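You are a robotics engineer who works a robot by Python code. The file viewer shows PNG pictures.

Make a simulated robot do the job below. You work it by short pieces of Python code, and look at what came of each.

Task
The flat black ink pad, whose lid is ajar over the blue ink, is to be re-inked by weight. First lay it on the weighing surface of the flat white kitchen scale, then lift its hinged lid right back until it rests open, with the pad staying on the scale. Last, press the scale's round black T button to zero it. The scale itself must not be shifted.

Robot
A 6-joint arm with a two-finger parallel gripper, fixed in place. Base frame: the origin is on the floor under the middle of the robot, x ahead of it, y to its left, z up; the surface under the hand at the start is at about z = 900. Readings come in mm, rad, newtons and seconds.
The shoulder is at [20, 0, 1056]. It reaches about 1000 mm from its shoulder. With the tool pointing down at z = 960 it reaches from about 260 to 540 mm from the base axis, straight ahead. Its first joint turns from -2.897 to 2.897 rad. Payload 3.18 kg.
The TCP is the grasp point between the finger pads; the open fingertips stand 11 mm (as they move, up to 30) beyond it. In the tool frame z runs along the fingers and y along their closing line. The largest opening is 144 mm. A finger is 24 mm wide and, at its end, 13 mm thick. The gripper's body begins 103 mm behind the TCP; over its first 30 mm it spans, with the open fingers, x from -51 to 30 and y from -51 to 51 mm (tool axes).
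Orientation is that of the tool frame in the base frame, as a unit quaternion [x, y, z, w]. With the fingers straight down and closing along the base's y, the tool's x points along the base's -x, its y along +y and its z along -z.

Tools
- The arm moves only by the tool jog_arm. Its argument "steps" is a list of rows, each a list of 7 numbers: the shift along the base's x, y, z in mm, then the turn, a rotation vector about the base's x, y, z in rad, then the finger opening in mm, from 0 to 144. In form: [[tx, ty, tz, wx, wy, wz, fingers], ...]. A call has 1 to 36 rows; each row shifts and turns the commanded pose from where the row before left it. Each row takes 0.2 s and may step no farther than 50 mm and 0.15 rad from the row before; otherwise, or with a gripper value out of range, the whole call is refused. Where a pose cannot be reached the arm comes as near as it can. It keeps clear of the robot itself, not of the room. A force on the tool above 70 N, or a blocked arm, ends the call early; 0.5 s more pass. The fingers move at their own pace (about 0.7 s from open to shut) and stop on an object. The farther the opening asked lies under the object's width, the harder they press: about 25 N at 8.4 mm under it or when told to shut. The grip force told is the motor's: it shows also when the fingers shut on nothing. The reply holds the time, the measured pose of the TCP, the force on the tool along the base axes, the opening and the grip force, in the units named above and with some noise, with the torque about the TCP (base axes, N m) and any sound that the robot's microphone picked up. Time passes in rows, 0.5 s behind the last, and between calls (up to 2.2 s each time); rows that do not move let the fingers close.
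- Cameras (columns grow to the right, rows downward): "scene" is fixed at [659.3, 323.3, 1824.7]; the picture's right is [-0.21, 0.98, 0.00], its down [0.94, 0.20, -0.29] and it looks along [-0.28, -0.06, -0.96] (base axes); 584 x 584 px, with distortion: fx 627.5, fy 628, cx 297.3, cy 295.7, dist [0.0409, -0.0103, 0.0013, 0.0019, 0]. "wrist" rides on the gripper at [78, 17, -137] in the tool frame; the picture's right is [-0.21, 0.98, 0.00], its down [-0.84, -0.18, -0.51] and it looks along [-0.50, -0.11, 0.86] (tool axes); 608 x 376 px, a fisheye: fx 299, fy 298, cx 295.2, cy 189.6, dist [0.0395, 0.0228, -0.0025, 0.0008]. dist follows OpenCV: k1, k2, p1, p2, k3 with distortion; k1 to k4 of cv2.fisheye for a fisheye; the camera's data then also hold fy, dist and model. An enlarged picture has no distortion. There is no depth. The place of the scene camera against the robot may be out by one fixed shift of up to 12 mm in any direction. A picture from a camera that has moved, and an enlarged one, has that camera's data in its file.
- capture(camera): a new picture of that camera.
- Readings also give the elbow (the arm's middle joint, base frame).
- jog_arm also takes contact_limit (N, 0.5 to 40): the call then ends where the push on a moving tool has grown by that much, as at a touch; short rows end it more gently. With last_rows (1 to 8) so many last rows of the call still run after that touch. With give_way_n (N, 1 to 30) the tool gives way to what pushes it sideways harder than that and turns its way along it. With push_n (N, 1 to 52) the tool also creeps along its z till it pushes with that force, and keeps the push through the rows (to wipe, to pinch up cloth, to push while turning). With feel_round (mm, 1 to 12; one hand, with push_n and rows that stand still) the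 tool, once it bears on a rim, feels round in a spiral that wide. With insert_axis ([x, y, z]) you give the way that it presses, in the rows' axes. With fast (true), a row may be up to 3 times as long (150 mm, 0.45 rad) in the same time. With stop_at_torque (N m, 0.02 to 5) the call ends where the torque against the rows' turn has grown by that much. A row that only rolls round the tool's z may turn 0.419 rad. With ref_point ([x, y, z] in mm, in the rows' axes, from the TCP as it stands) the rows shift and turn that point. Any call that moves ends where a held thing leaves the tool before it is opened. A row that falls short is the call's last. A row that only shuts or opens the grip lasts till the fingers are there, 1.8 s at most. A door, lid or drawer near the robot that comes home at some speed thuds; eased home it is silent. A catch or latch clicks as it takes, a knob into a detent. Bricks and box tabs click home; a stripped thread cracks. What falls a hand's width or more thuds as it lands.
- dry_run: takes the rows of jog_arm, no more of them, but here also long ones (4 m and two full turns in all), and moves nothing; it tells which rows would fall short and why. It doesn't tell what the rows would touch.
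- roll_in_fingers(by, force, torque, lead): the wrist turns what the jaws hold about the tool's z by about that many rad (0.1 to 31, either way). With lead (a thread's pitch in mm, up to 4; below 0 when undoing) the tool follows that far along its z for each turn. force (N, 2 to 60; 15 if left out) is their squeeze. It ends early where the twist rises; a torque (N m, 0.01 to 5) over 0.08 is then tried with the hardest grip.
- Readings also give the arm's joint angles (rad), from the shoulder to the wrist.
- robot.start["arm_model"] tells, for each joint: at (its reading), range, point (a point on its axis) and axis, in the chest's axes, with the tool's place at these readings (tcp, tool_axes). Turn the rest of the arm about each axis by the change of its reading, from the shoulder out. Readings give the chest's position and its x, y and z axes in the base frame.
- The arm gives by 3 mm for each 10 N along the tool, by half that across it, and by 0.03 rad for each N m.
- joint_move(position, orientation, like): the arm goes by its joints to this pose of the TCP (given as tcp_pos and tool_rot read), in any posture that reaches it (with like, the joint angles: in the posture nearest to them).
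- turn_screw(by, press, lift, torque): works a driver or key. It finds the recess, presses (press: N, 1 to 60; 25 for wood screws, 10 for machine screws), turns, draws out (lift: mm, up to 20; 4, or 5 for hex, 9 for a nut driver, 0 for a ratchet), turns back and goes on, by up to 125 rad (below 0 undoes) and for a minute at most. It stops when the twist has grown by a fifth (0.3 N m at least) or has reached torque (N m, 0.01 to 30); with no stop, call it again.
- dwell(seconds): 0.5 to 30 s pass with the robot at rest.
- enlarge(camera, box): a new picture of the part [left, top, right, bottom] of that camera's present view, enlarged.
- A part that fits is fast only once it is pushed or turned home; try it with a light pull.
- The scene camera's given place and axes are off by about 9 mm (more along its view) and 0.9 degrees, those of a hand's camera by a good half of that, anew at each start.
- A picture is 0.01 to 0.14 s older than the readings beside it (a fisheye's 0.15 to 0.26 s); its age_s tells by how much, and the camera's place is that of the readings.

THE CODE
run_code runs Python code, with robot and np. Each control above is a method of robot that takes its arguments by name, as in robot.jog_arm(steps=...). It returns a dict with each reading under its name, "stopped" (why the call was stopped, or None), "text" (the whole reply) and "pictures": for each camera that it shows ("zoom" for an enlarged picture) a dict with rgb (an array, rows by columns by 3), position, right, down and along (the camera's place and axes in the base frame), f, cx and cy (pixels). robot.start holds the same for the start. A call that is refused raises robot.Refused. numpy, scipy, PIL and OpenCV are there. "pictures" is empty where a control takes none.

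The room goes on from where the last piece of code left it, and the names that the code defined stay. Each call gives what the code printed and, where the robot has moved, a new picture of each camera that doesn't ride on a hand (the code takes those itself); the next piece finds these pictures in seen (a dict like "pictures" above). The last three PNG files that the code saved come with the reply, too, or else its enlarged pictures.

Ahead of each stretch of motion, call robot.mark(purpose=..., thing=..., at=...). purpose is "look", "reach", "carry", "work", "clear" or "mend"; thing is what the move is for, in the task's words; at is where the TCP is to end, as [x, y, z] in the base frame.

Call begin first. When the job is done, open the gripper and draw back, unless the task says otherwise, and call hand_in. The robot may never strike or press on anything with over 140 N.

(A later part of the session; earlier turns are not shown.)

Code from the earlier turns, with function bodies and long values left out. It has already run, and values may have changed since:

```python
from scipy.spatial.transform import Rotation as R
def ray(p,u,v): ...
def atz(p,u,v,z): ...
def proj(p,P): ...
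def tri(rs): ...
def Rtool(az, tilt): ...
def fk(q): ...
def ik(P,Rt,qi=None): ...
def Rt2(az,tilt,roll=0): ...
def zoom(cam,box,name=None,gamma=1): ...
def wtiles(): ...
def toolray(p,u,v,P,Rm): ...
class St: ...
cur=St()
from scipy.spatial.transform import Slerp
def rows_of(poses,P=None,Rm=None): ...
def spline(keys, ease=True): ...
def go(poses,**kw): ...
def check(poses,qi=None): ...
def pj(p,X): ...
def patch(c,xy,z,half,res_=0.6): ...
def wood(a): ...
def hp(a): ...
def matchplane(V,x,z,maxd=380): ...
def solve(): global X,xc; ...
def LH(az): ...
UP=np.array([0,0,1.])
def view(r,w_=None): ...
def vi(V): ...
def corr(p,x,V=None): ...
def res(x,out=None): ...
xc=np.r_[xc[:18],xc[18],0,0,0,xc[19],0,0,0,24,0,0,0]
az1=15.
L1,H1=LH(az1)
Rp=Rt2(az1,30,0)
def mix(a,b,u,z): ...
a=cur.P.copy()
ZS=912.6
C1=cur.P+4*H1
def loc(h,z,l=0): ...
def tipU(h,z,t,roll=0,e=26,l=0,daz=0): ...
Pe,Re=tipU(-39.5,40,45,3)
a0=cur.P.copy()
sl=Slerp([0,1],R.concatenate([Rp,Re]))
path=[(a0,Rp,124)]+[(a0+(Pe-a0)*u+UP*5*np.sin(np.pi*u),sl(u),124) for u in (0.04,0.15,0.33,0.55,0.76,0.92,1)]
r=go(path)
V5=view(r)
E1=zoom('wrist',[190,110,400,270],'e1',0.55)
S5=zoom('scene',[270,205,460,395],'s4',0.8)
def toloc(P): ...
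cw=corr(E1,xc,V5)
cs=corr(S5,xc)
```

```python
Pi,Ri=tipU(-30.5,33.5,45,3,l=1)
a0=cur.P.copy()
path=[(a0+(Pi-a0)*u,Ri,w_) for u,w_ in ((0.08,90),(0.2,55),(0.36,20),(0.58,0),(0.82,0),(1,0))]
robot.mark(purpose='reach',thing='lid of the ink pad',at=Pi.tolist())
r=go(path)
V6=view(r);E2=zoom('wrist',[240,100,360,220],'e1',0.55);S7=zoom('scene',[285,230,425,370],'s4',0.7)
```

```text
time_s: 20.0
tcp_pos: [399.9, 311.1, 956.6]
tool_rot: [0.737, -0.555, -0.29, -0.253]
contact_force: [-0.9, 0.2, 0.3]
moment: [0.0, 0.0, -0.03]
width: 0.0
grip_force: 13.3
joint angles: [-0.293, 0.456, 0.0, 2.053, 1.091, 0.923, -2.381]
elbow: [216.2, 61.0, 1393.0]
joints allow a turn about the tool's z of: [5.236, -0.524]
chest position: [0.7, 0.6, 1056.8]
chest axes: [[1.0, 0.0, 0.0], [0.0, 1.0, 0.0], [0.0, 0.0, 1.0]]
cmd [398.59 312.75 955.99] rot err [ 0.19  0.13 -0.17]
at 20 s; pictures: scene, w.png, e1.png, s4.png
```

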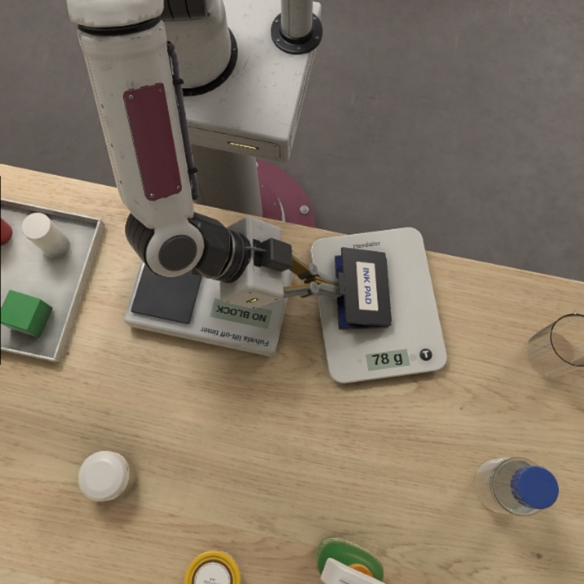

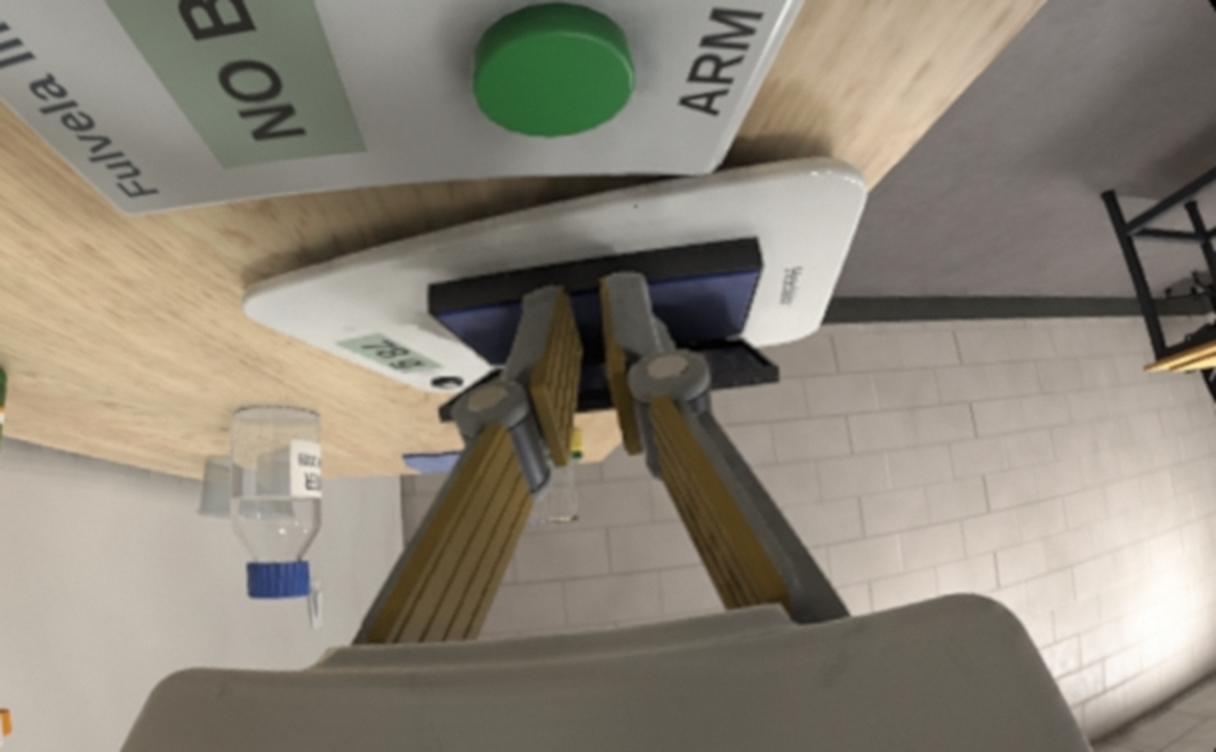

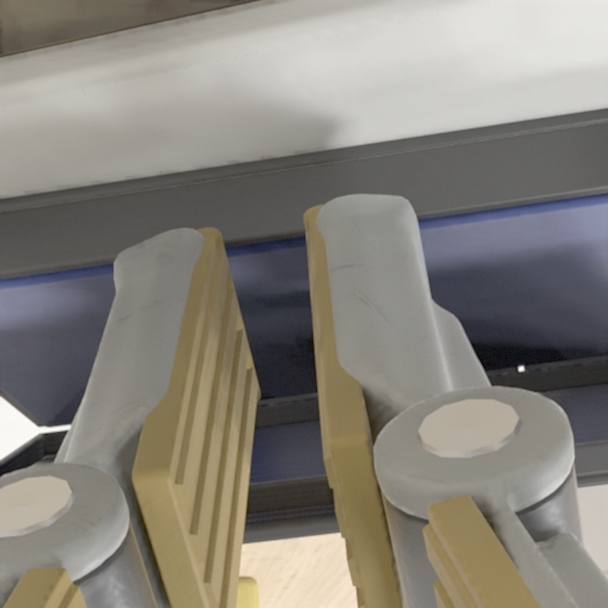

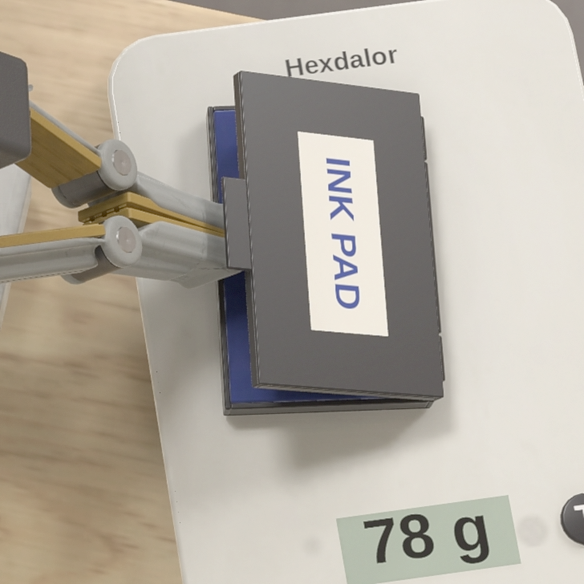

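```python
for p,V,sx,pts in((S7,None,-1,[(122,162),(125,240)]),(E2,V6,1,[(470,427),(25,505)])):
    for uv in pts:
        o,d=toolray(corr(p,xc,V),*uv,V6['P'],V6['R']);t=o+d*(sx*12.6-o[0])/d[0];print(t,'e',t[2]+xc[14])
for uv in ((217,229),(304,213)):
    o,d=toolray(corr(E2,xc,V6),*uv,V6['P'],V6['R']);print(o+d*(11.9-o[0])/d[0])
for uv in ((93,55),(110,384)):
    o,d=toolray(corr(S5,xc),*uv,V5['P'],V5['R']);t=o+d*(-12.6-o[0])/d[0];print('w124',t,t[2]+xc[14])
print('U',toloc(V6['P']+V6['R'].apply([-12,0,26])))
```

```text
[-12.6   13.3  -29.56] e 30.132216395955197
[-12.6  -14.03 -30.27] e 29.421620824964975
[ 12.6   19.92 -27.87] e 31.820723570369793
[ 12.6  -19.77 -27.76] e 31.926267872917748
[11.9  -5.21 31.24]
[11.9   5.66 30.89]
w124 [-12.6   75.13 -39.05] 20.634081629598427
w124 [-12.6  -78.37 -39.71] 19.974522520350547
U [-32.4   34.21   1.91]
at 20 s; pictures: none, as the robot has not moved
```

```python
HG=np.array([36.5,11.5])
def arc(phi,rho=64.3):
    t=np.interp(phi,[17,40,75,110,150,180],[45,43,36,27,17,10]);roll=np.interp(phi,[17,40,75,110,180],[3,6,8,9,10])
    p=np.radians(phi);return tipU(HG[0]-rho*np.cos(p),HG[1]+rho*np.sin(p),t,roll,e=30,l=1)+(0,)
check([arc(p) for p in range(20,181,16)])
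path=[arc(19,65.5)]+[arc(p) for p in (22,26,31,37,43,49,55,61,67,72,75)]
robot.mark(purpose='work',thing='lid of the ink pad',at=path[-1][0].tolist())
r=go(path)
V7=view(r);S8=zoom('scene',[290,205,480,395],'s4',0.7)
```

```text
[397.37 316.37 958.93] [-0.31  0.45  0.    2.06  1.09  0.91 -2.38] 0 
[394.59 324.66 975.41] [-0.34  0.39  0.    2.06  1.08  0.88 -2.34] 0 
[390.76 337.21 989.64] [-0.4   0.35  0.    2.05  1.03  0.83 -2.24] 0 
[ 386.09  352.92 1000.12] [-0.46  0.32  0.    2.03  0.96  0.78 -2.12] 0 
[ 380.88  370.67 1006.17] [-0.54  0.3   0.    2.    0.85  0.73 -1.96] 0 
[ 375.48  389.17 1007.36] [-0.62  0.3   0.    1.96  0.72  0.68 -1.78] 0 
[ 370.3   406.95 1003.53] [-0.7   0.32  0.    1.92  0.58  0.65 -1.59] 0 
[365.71 422.73 995.09] [-0.76  0.35  0.    1.88  0.43  0.64 -1.41] 0 
[361.97 435.39 982.83] [-0.82  0.38  0.    1.84  0.29  0.64 -1.25] 0 
[359.34 443.97 967.74] [-0.87  0.42  0.    1.81  0.17  0.64 -1.11] 0 
[357.95 447.99 951.14] [-0.91  0.47  0.    1.78  0.06  0.65 -0.98] 0 
max step 19.464945044260194 0.0722495412856569
every row is in reach
time_s: 23.1
tcp_pos: [385.2, 360.4, 1004.3]
tool_rot: [0.765, -0.561, -0.207, -0.241]
contact_force: [-0.2, 0.1, -0.1]
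moment: [-0.01, 0.0, 0.01]
width: 0.0
grip_force: 13.3
joint angles: [-0.489, 0.307, 0.0, 2.021, 0.929, 0.759, -2.065]
elbow: [157.7, 73.0, 1418.8]
joints allow a turn about the tool's z of: [5.061, -0.873]
chest position: [0.7, 0.6, 1056.8]
chest axes: [[1.0, 0.0, 0.0], [0.0, 1.0, 0.0], [0.0, 0.0, 1.0]]
cmd [ 383.86  360.45 1003.26] rot err [ 0.25  0.24 -0.04]
at 23 s; pictures: scene, w.png, s4.png
```

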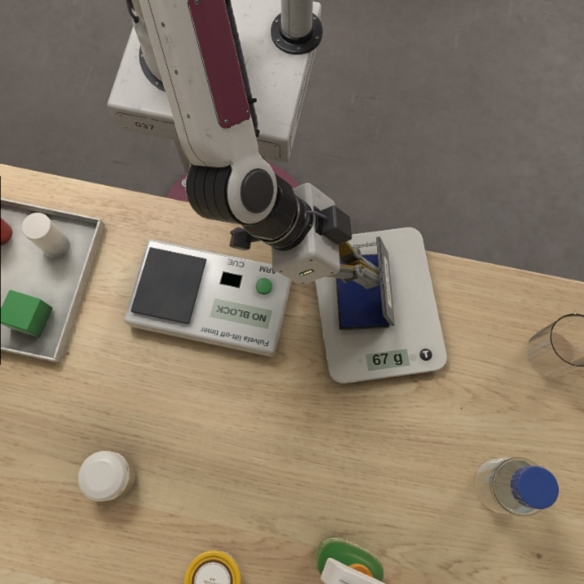

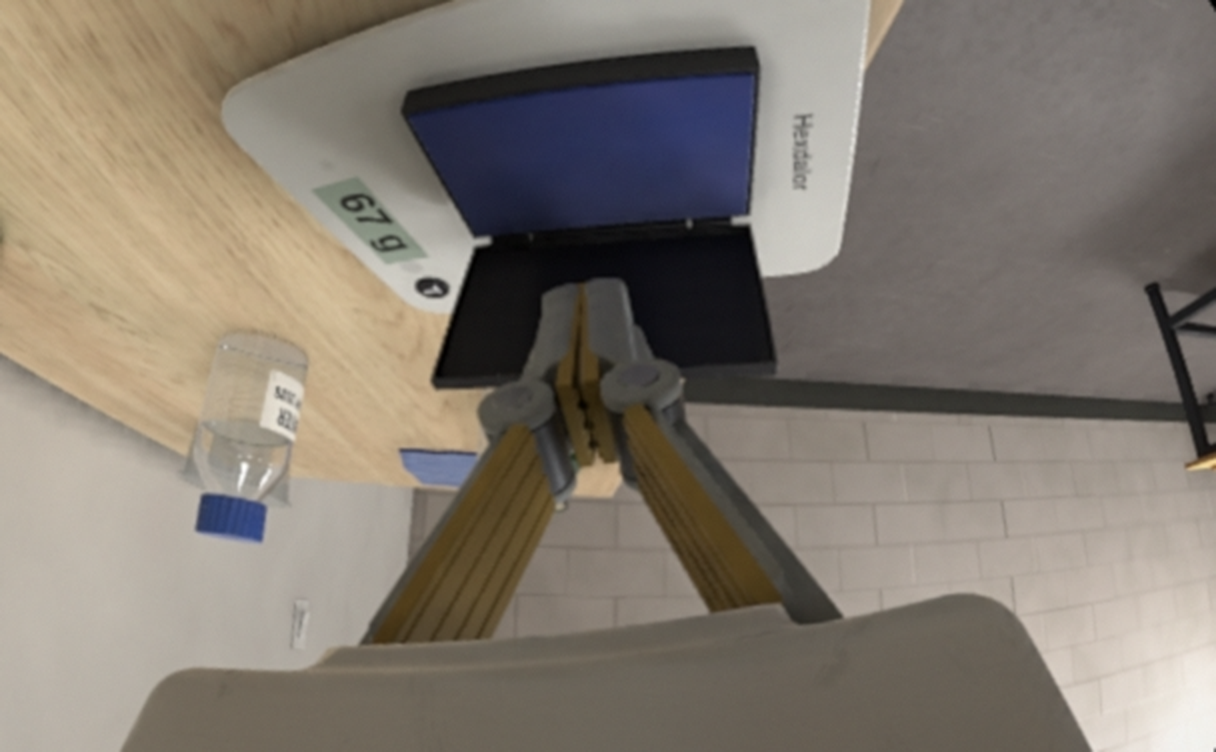

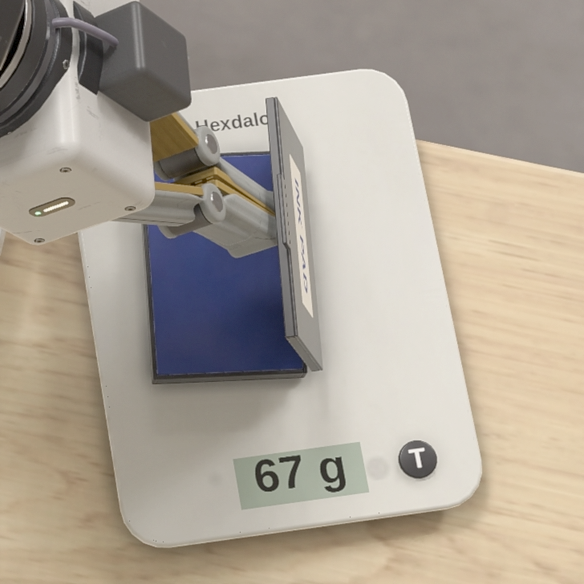

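```python
path=[arc(p) for p in (78,83,89,95,101,106,110,112)]
robot.mark(purpose='work',thing='lid of the ink pad',at=path[-1][0].tolist())
r=go(path)
V8=view(r);S9=zoom('scene',[290,205,480,395],'s4',0.7)
```

```text
time_s: 25.4
tcp_pos: [372.2, 402.9, 1005.1]
tool_rot: [0.78, -0.577, -0.135, -0.2]
contact_force: [-0.8, 0.5, -0.4]
moment: [-0.02, 0.01, 0.02]
width: 0.0
grip_force: 13.9
joint angles: [-0.675, 0.309, 0.0, 1.934, 0.616, 0.656, -1.639]
elbow: [141.4, 99.3, 1418.5]
joints allow a turn about the tool's z of: [4.538, -1.396]
chest position: [0.7, 0.6, 1056.8]
chest axes: [[1.0, 0.0, 0.0], [0.0, 1.0, 0.0], [0.0, 0.0, 1.0]]
cmd [ 371.54  402.65 1004.95] rot err [ 0.04  0.05 -0.1 ]
at 25 s; pictures: scene, w.png, s4.png
```

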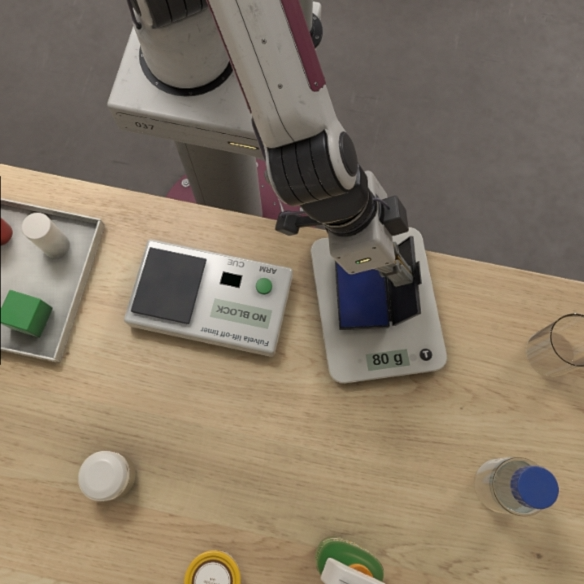

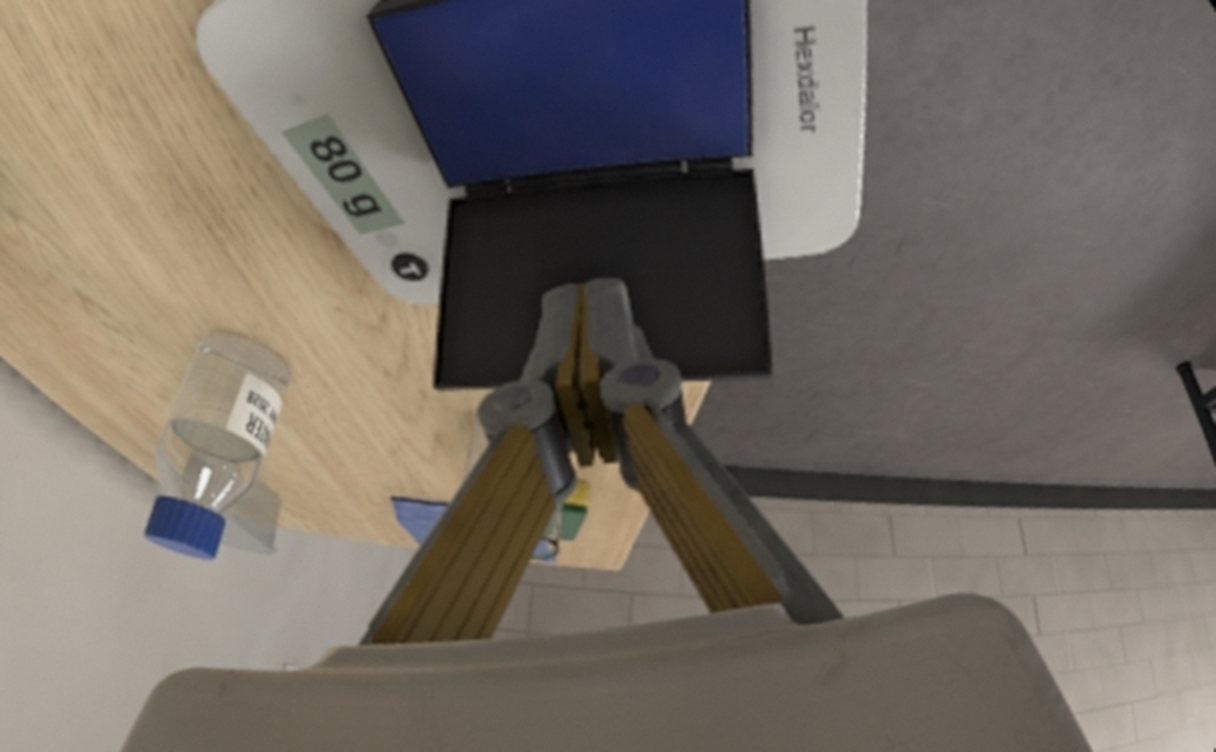

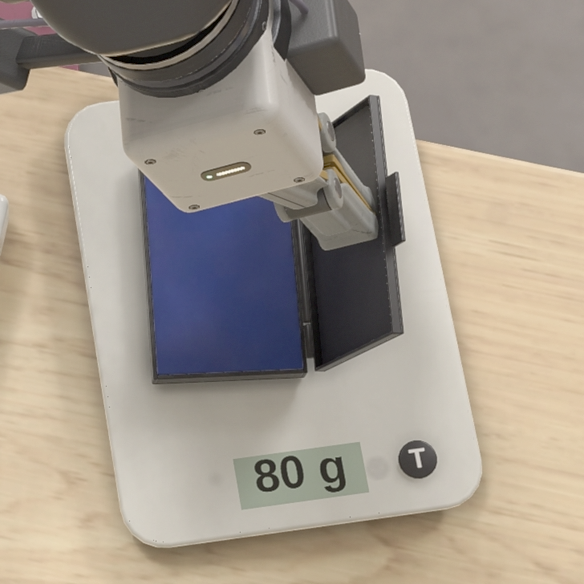

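```python
def lidang(p,uv,rad=73.7):
    o,d=ray(corr(p,xc),*uv);o=toloc(o);d=np.array([d@H1,d[2],d@L1])
    ts=np.linspace(800,1050,2501);Q=o+ts[:,None]*d;e_=np.abs(np.linalg.norm(Q[:,:2]-HG,axis=1)-rad)+100*(Q[:,1]<3)
    q=Q[np.argmax(e_<0.1)] if (e_<0.1).any() else Q[e_.argmin()];return np.degrees(np.arctan2(q[1]-HG[1],HG[0]-q[0]))%360,q
print(lidang(S9,(394,335)))
path=[arc(p) for p in (115,120,124,127)]
robot.mark(purpose='work',thing='lid of the ink pad',at=path[-1][0].tolist())
r=go(path)
V9=view(r);S10=zoom('scene',[290,205,480,395],'s4',0.7);S10b=zoom('scene',[330,270,440,380],'s6',0.55)
```

```text
(np.float64(110.42323156970872), array([62.23, 80.6 , 58.41]))
time_s: 26.6
tcp_pos: [368.8, 416.0, 998.6]
tool_rot: [0.784, -0.583, -0.108, -0.182]
contact_force: [-0.3, -1.0, 0.3]
moment: [-0.01, 0.02, 0.03]
width: 0.0
grip_force: 13.4
joint angles: [-0.74, 0.335, 0.0, 1.888, 0.475, 0.646, -1.466]
elbow: [141.1, 110.8, 1414.0]
joints allow a turn about the tool's z of: [4.363, -1.571]
chest position: [0.7, 0.6, 1056.8]
chest axes: [[1.0, 0.0, 0.0], [0.0, 1.0, 0.0], [0.0, 0.0, 1.0]]
cmd [367.07 418.09 998.18] rot err [-0.01  0.06 -0.12]
at 27 s; pictures: scene, w.png, s4.png, s6.png
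```

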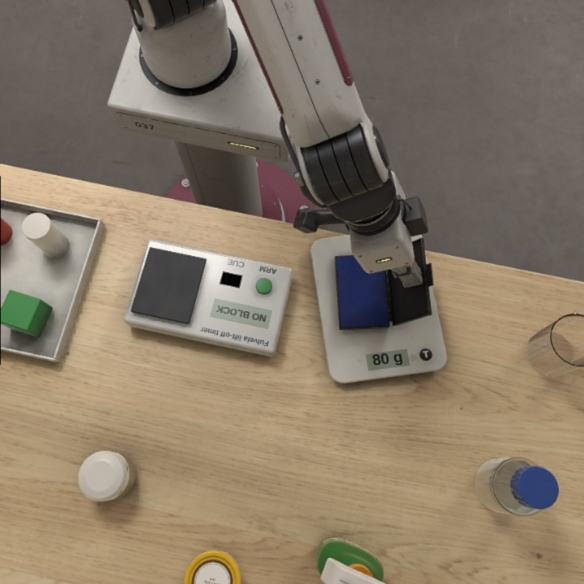

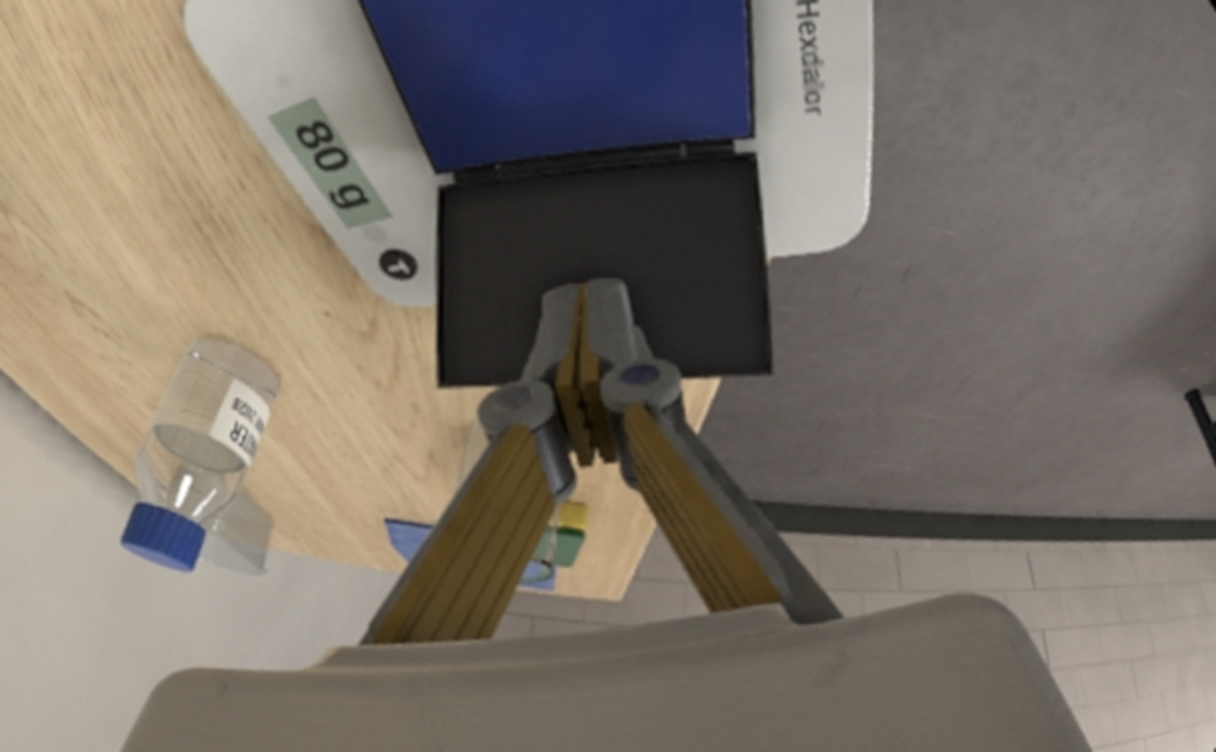

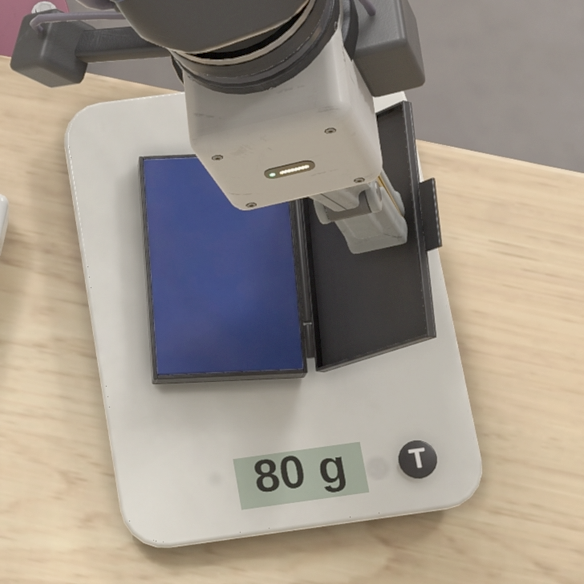

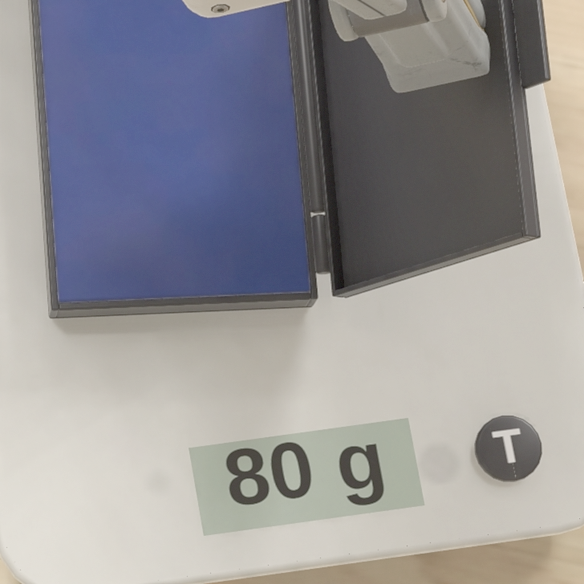

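```python
print(lidang(S10,(428,337)))
path=[arc(p) for p in (130,135,141,146,150)]
robot.mark(purpose='work',thing='lid of the ink pad',at=path[-1][0].tolist())
r=go(path)
V10=view(r);S11=zoom('scene',[290,205,480,395],'s4',0.7)
```

```text
(np.float64(125.02018297192964), array([78.82, 71.89, 57.85]))
time_s: 28.0
tcp_pos: [362.3, 434.1, 981.6]
tool_rot: [0.787, -0.593, -0.067, -0.155]
contact_force: [0.1, -0.3, 0.0]
moment: [0.01, -0.02, 0.0]
width: 0.0
grip_force: 13.8
joint angles: [-0.827, 0.389, 0.0, 1.829, 0.272, 0.642, -1.22]
elbow: [143.6, 135.7, 1405.1]
joints allow a turn about the tool's z of: [4.189, -1.745]
chest position: [0.7, 0.6, 1056.8]
chest axes: [[1.0, 0.0, 0.0], [0.0, 1.0, 0.0], [0.0, 0.0, 1.0]]
cmd [361.57 436.71 981.08] rot err [ 0.04  0.11 -0.41]
at 28 s; pictures: scene, w.png, s4.png
```

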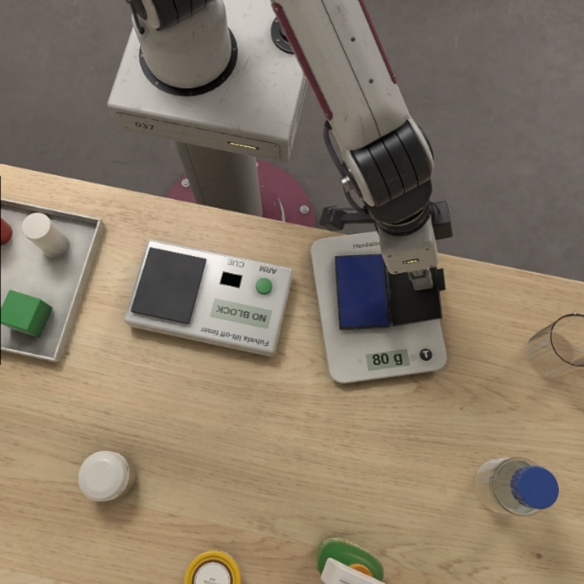

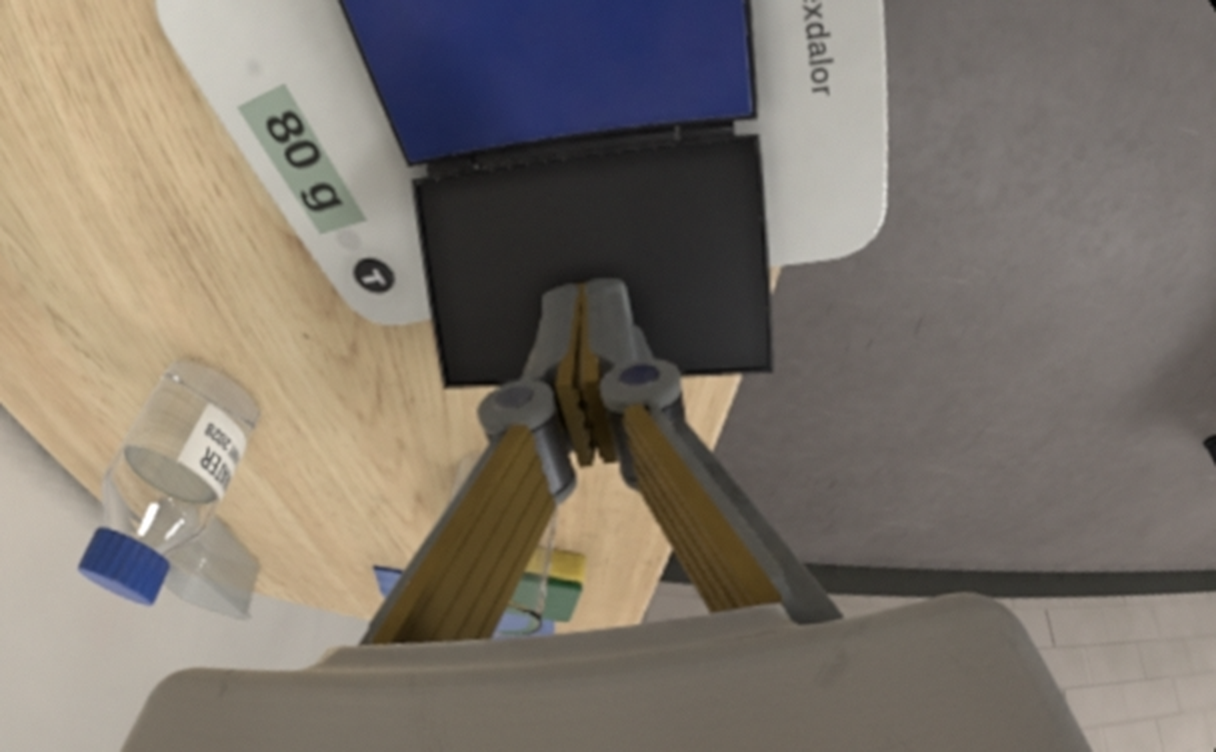

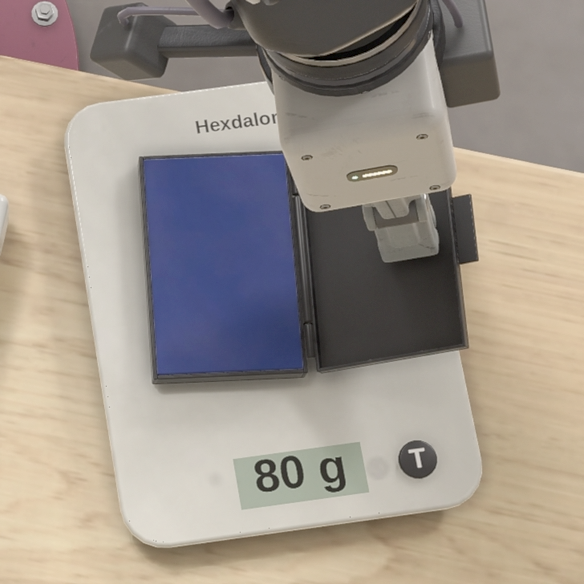

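```python
print(lidang(S11,(463,346)))
def arc(phi,rho=64.3):
    t=np.interp(phi,[150,172,185],[17,6,0]);roll=np.interp(phi,[110,150,180],[9,9.57,8])
    p=np.radians(phi);return tipU(HG[0]-rho*np.cos(p),HG[1]+rho*np.sin(p),t,roll,e=30,l=1)+(0,)
path=[arc(p) for p in (153,158,164,169,172)]
robot.mark(purpose='work',thing='lid of the ink pad',at=path[-1][0].tolist())
r=go(path)
V11=view(r);S12=zoom('scene',[290,205,480,395],'s4',0.7);S12b=zoom('scene',[335,270,455,390],'s6',0.55)
```

```text
(np.float64(147.72109138896624), array([98.87, 50.9 , 57.57]))
time_s: 29.5
tcp_pos: [359.9, 447.6, 962.7]
tool_rot: [0.792, -0.604, 0.001, -0.091]
contact_force: [0.7, -0.1, 0.3]
moment: [0.01, 0.02, 0.01]
width: 0.0
grip_force: 13.1
joint angles: [-0.925, 0.483, 0.0, 1.7, -0.009, 0.775, -0.906]
elbow: [149.8, 174.5, 1383.5]
joints allow a turn about the tool's z of: [3.84, -2.094]
chest position: [0.7, 0.6, 1056.8]
chest axes: [[1.0, 0.0, 0.0], [0.0, 1.0, 0.0], [0.0, 0.0, 1.0]]
cmd [358.17 449.43 961.32] rot err [ 0.26  0.13 -0.08]
at 30 s; pictures: scene, w.png, s4.png, s6.png
```

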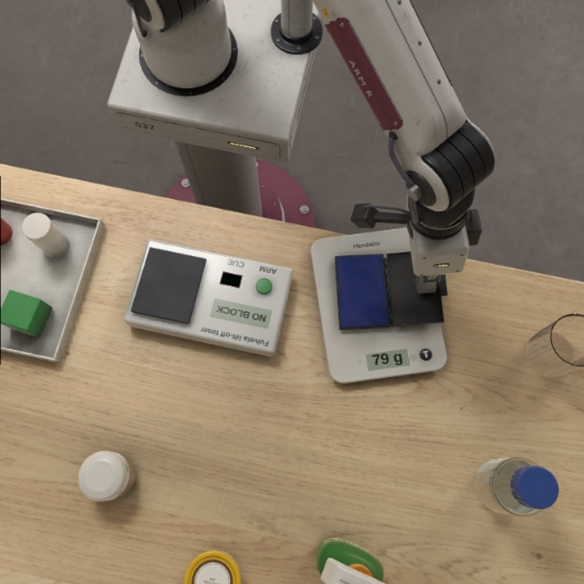

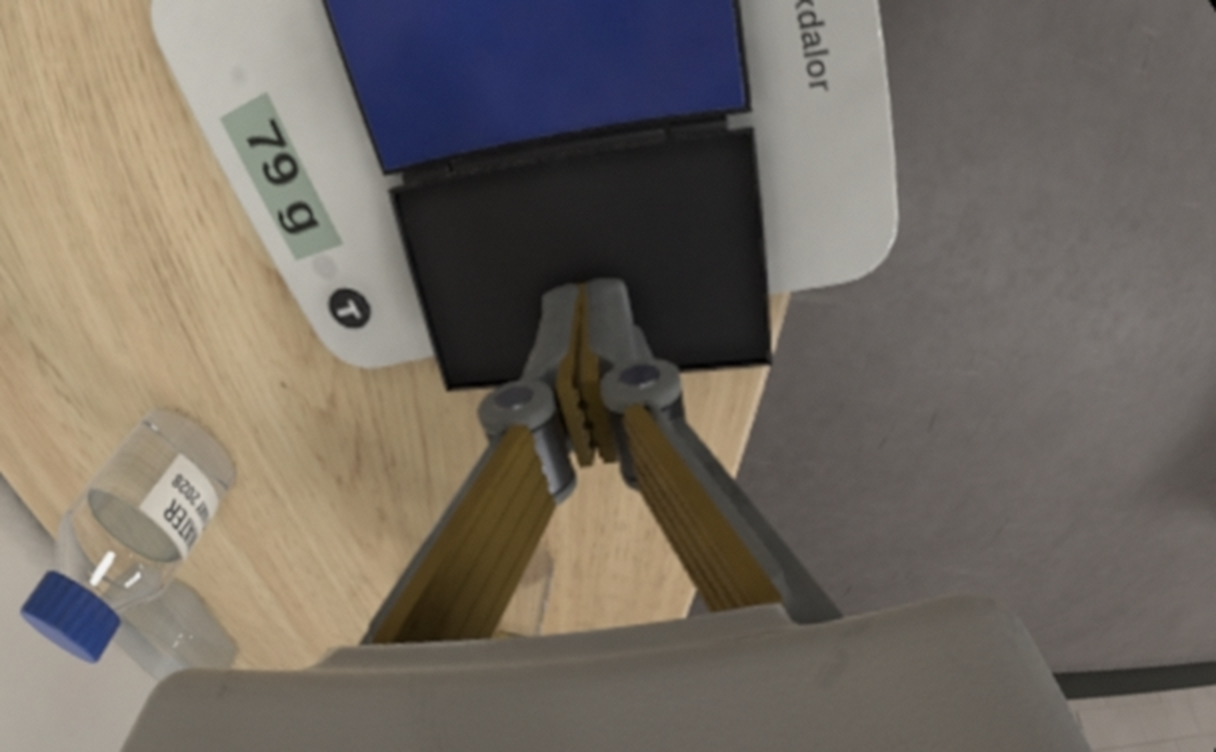

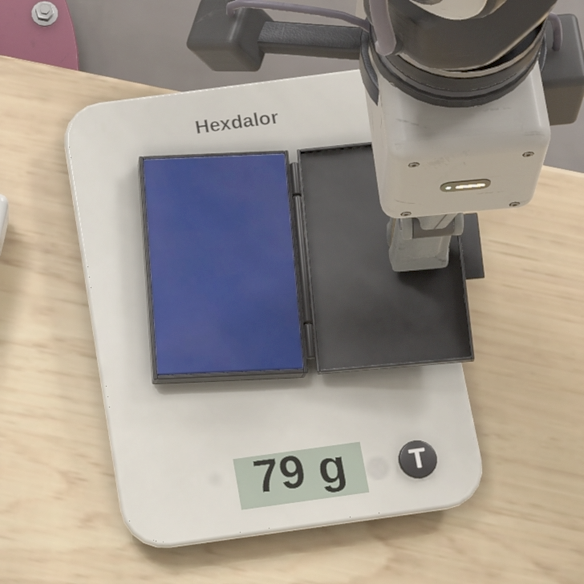

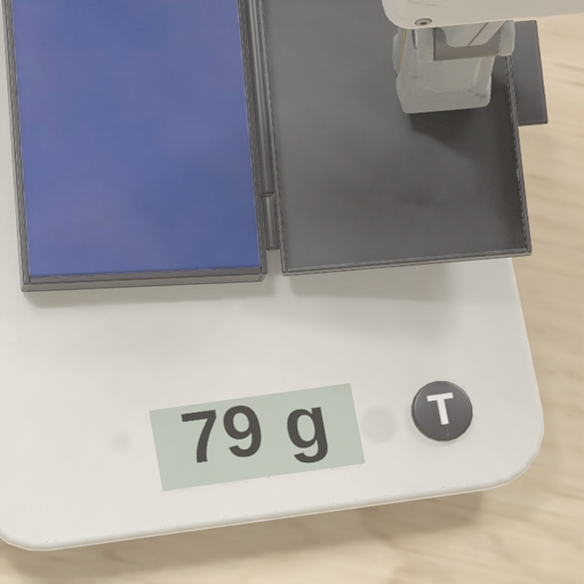

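```python
G1=zoom('wrist',[135,110,245,220],'g1',0.6)
t=tri([ray(corr(V11['W'],xc,V11),222.5,195),ray(corr(S12b,xc),531,252)]);q=toloc(t[0]);print(q,t[1],np.degrees(np.arctan2(q[1]-HG[1],HG[0]-q[0])))
path=[arc(p) for p in (175,179,182,184)]
robot.mark(purpose='work',thing='lid of the ink pad',at=path[-1][0].tolist())
r=go(path,contact_limit=3)
V12=view(r);G2=zoom('wrist',[135,120,245,230],'g2',0.6);S13=zoom('scene',[335,270,455,390],'s6',0.55)
```

```text
[108.22  24.21  58.54] [np.float64(1.7858572577507432), np.float64(1.7858572577506122)] 169.94805154061743
time_s: 30.8
tcp_pos: [356.6, 451.4, 949.8]
tool_rot: [0.79, -0.609, 0.04, -0.058]
contact_force: [0.5, 0.0, 0.8]
moment: [-0.01, 0.01, -0.01]
width: 0.0
grip_force: 13.5
joint angles: [-0.969, 0.539, 0.0, 1.637, -0.113, 0.855, -0.791]
elbow: [155.3, 194.5, 1374.0]
joints allow a turn about the tool's z of: [3.665, -2.094]
chest position: [0.7, 0.6, 1056.8]
chest axes: [[1.0, 0.0, 0.0], [0.0, 1.0, 0.0], [0.0, 0.0, 1.0]]
cmd [357.34 452.62 949.23] rot err [-0.01 -0.07 -0.29]
at 31 s; pictures: scene, w.png, g2.png, s6.png
```

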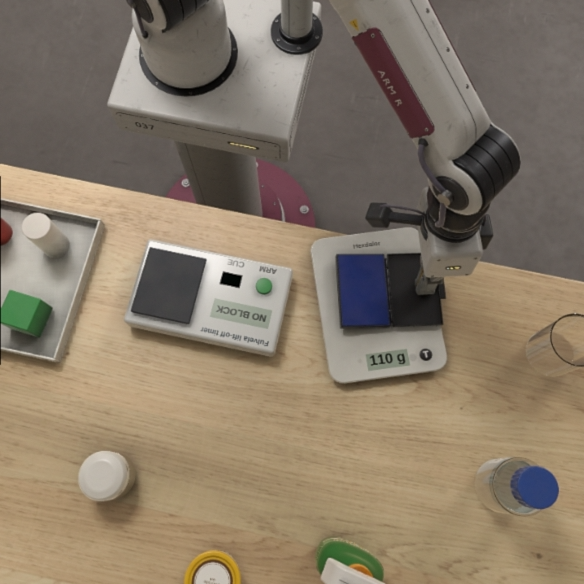

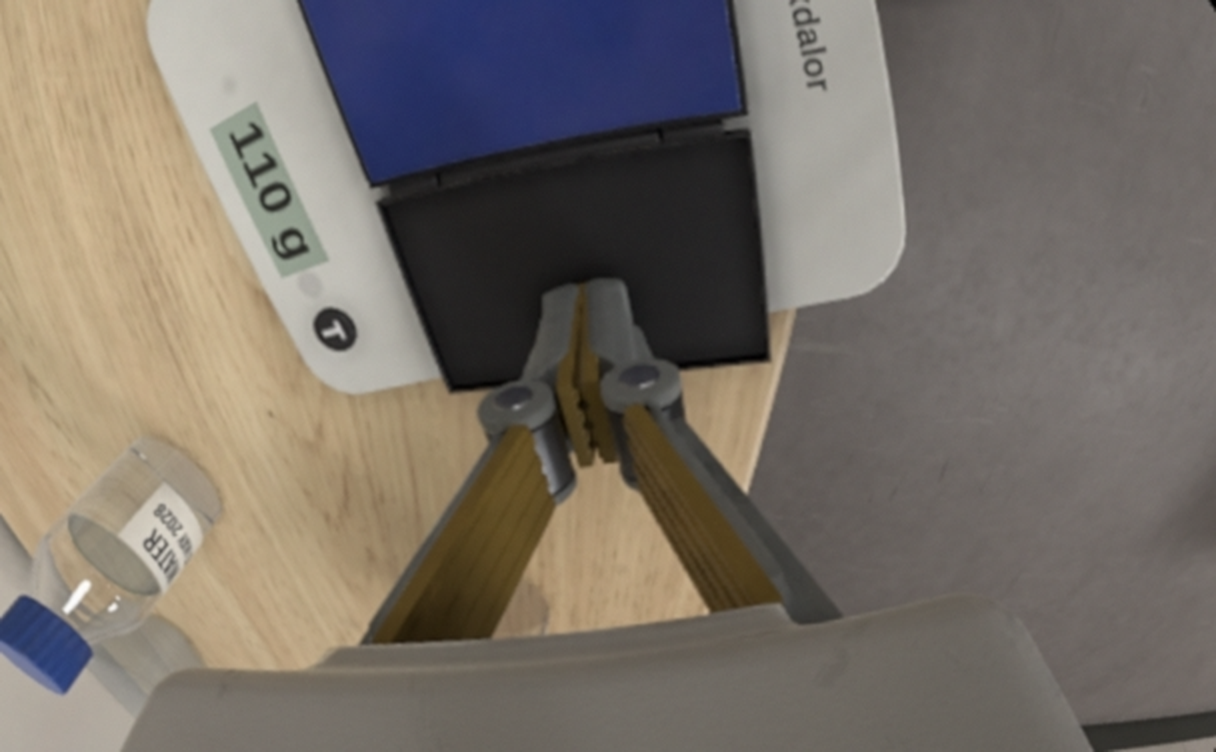

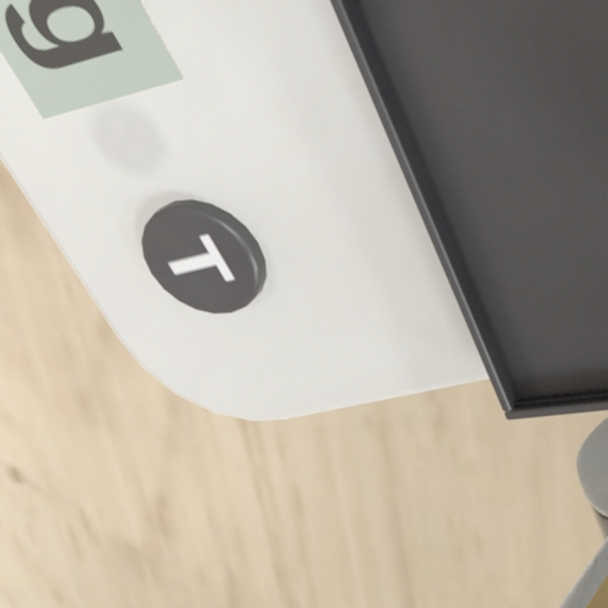

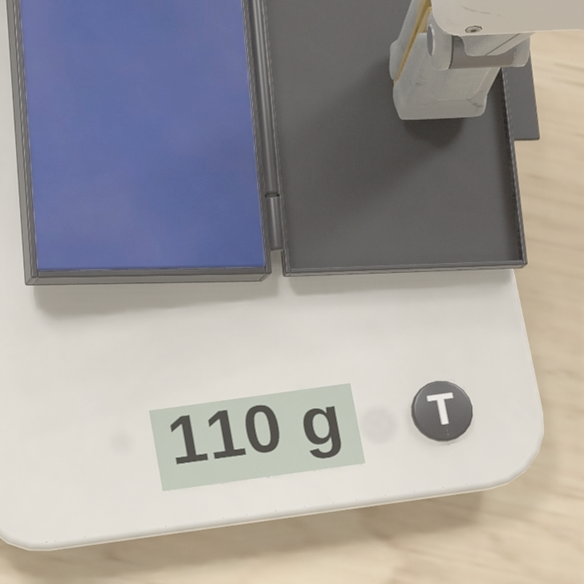

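```python
t=tri([ray(corr(G2,xc,V12),199,262),ray(corr(S13,xc),441,409)]);print(t,atz(corr(G2,xc,V12),199,262,915.3),atz(corr(S13,xc),441,409,915.3))
print(tri([ray(corr(G2,xc,V12),183,79),ray(corr(S13,xc),351,383)]))
TB=0.5*(atz(corr(G2,xc,V12),199,262,915.3)+atz(corr(S13,xc),441,409,915.3))
Rb=Rt2(30,0,11.5);Pb=TB-Rb.apply([0,4.5,30]);print(Pb)
a0=cur.P.copy();sl=Slerp([0,1],R.concatenate([cur.R,Rb]))
path=spline([(2,a0+6*UP,sl(0.02),0),(4,mix(a0,Pb,0.07,a0[2]+18),sl(0.2),0),(8,mix(a0,Pb,0.7,a0[2]+22),sl(0.8),0),(12,Pb+10*UP,Rb,0)])
check(path)
```

```text
(array([457.6 , 472.92, 916.04]), [np.float64(1.3893067897666151), np.float64(1.3893067897668714)]) [458.47 471.95 915.3 ] [456.76 474.3  915.3 ]
(array([455.07, 445.79, 914.08]), [np.float64(1.680299367309498), np.float64(1.6802993673094853)])
[456.25 472.34 945.59]
[357.34 452.62 950.51] [-0.97  0.54  0.    1.63 -0.11  0.86 -0.79] 0 
[357.34 452.62 953.1 ] [-0.97  0.54  0.    1.63 -0.11  0.86 -0.8 ] 0 
[357.79 452.71 957.63] [-0.97  0.53  0.    1.63 -0.11  0.87 -0.81] 0 
[361.97 453.54 965.52] [-0.96  0.53  0.    1.61 -0.11  0.88 -0.84] 0 
[371.58 455.46 968.53] [-0.95  0.53  0.    1.59 -0.11  0.89 -0.9 ] 0 
[393.04 459.74 970.16] [-0.93  0.56  0.    1.54 -0.1   0.89 -0.98] 0 
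[416.34 464.38 971.07] [-0.9   0.6   0.    1.48 -0.1   0.9  -1.07] 0 
[430.98 467.3  970.97] [-0.88  0.62  0.    1.44 -0.09  0.91 -1.12] 0 
[441.22 469.34 968.3 ] [-0.87  0.64  0.    1.41 -0.09  0.91 -1.16] 0 
[448.82 470.86 963.99] [-0.86  0.66  0.    1.39 -0.08  0.91 -1.18] 0 
[453.68 471.83 959.41] [-0.85  0.67  0.    1.38 -0.08  0.9  -1.19] 0 
[456.25 472.34 955.59] [-0.85  0.68  0.    1.38 -0.08  0.9  -1.2 ] 0 
max step 23.77799591155529 0.057569824945912285
every row is in reach
at 31 s; pictures: scene
```

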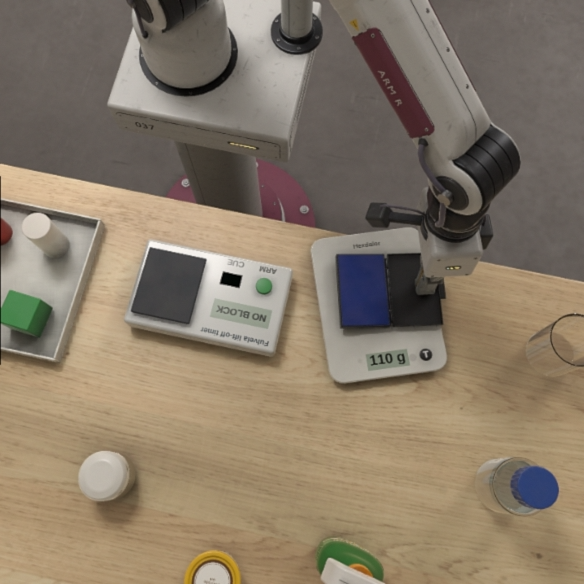

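```python
robot.mark(purpose='reach',thing='T button of the scale',at=Pb.tolist())
r=go(path)
V13=view(r);G3=zoom('wrist',[240,95,350,205],'g2',0.7);S14=zoom('scene',[300,235,470,405],'s6',0.7)
```

```text
time_s: 33.7
tcp_pos: [457.5, 471.5, 956.8]
tool_rot: [0.862, -0.498, 0.048, -0.088]
contact_force: [0.0, -0.6, 0.5]
moment: [0.04, 0.0, 0.04]
width: 0.0
grip_force: 13.2
joint angles: [-0.85, 0.675, 0.0, 1.374, -0.08, 0.904, -1.201]
elbow: [202.2, 208.4, 1339.7]
joints allow a turn about the tool's z of: [4.189, -1.745]
chest position: [0.7, 0.6, 1056.8]
chest axes: [[1.0, 0.0, 0.0], [0.0, 1.0, 0.0], [0.0, 0.0, 1.0]]
cmd [456.25 472.34 955.59] rot err [ 0.24  0.14 -0.  ]
at 34 s; pictures: scene, w.png, g2.png, s6.png
```

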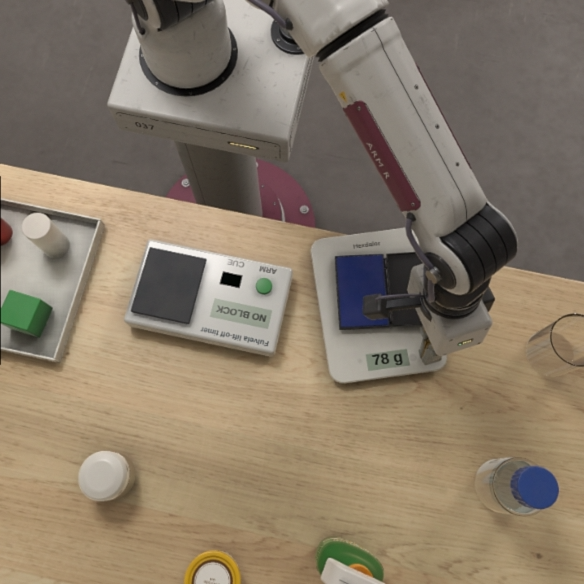

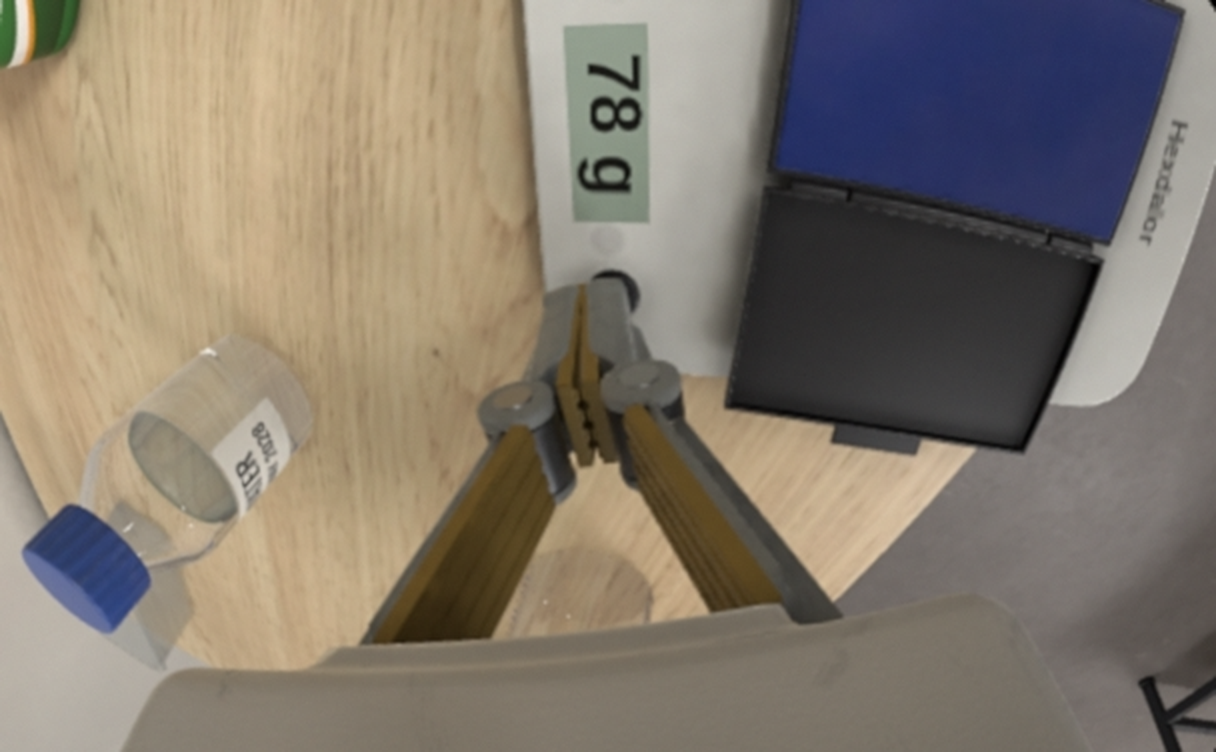

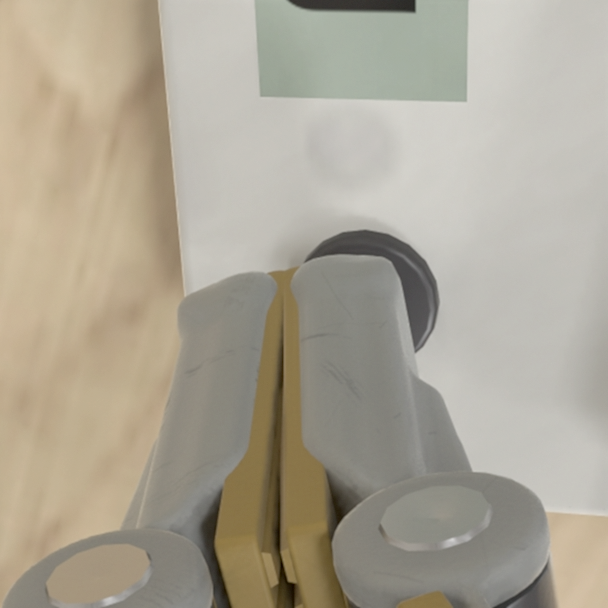

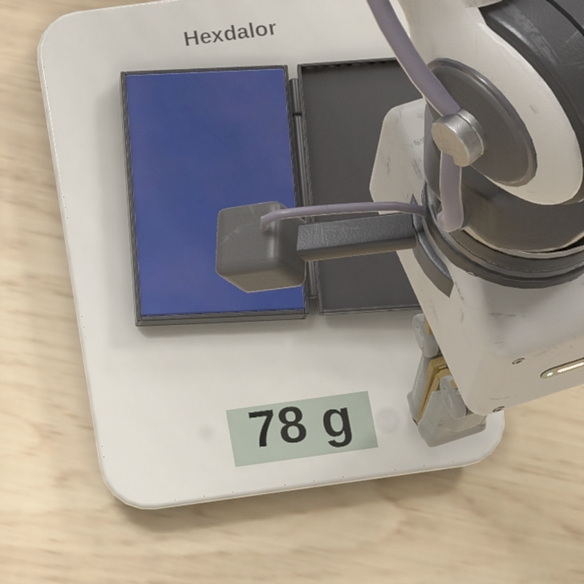

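```python
b=atz(corr(G3,xc,V13),364,302,915);tip=V13['P']+V13['R'].apply([0,5.5,30]);d=b-tip;print(b,tip,d)
d[2]=0;d=np.clip(d,-3,3);a0=cur.P.copy()
path=[(a0+d*min(1,k/6)-UP*k,Rb,0) for k in (3,6,8,9.5,10.5,11.5,12.5,13.3,14.1,14.9,15.7)]
robot.mark(purpose='work',thing='T button of the scale',at=(Pb+d-2*UP).tolist())
r=go(path,contact_limit=4.5)
V14=view(r);G4=zoom('wrist',[240,95,350,205],'g2',0.7);S15=zoom('scene',[300,235,470,405],'s6',0.7)
```

```text
[457.89 471.41 915.  ] [457.94 471.92 926.31] [ -0.05  -0.51 -11.31]
time_s: 36.2
tcp_pos: [457.9, 470.1, 946.8]
tool_rot: [0.862, -0.497, 0.049, -0.088]
contact_force: [0.1, -0.7, 2.6]
moment: [0.01, -0.03, -0.02]
width: 0.0
grip_force: 13.0
joint angles: [-0.848, 0.686, 0.0, 1.393, -0.082, 0.874, -1.197]
elbow: [205.7, 211.4, 1338.2]
joints allow a turn about the tool's z of: [4.189, -1.745]
chest position: [0.7, 0.6, 1056.8]
chest axes: [[1.0, 0.0, 0.0], [0.0, 1.0, 0.0], [0.0, 0.0, 1.0]]
heard: click
stopped in row 10: the force on the tool changed by as much as was asked; the commanded pose now lies on the row's line, as far along as the tool got
cmd [457.9 470.1 946.8] rot err [0. 0. 0.]
at 36 s; pictures: scene, w.png, g2.png, s6.png
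```

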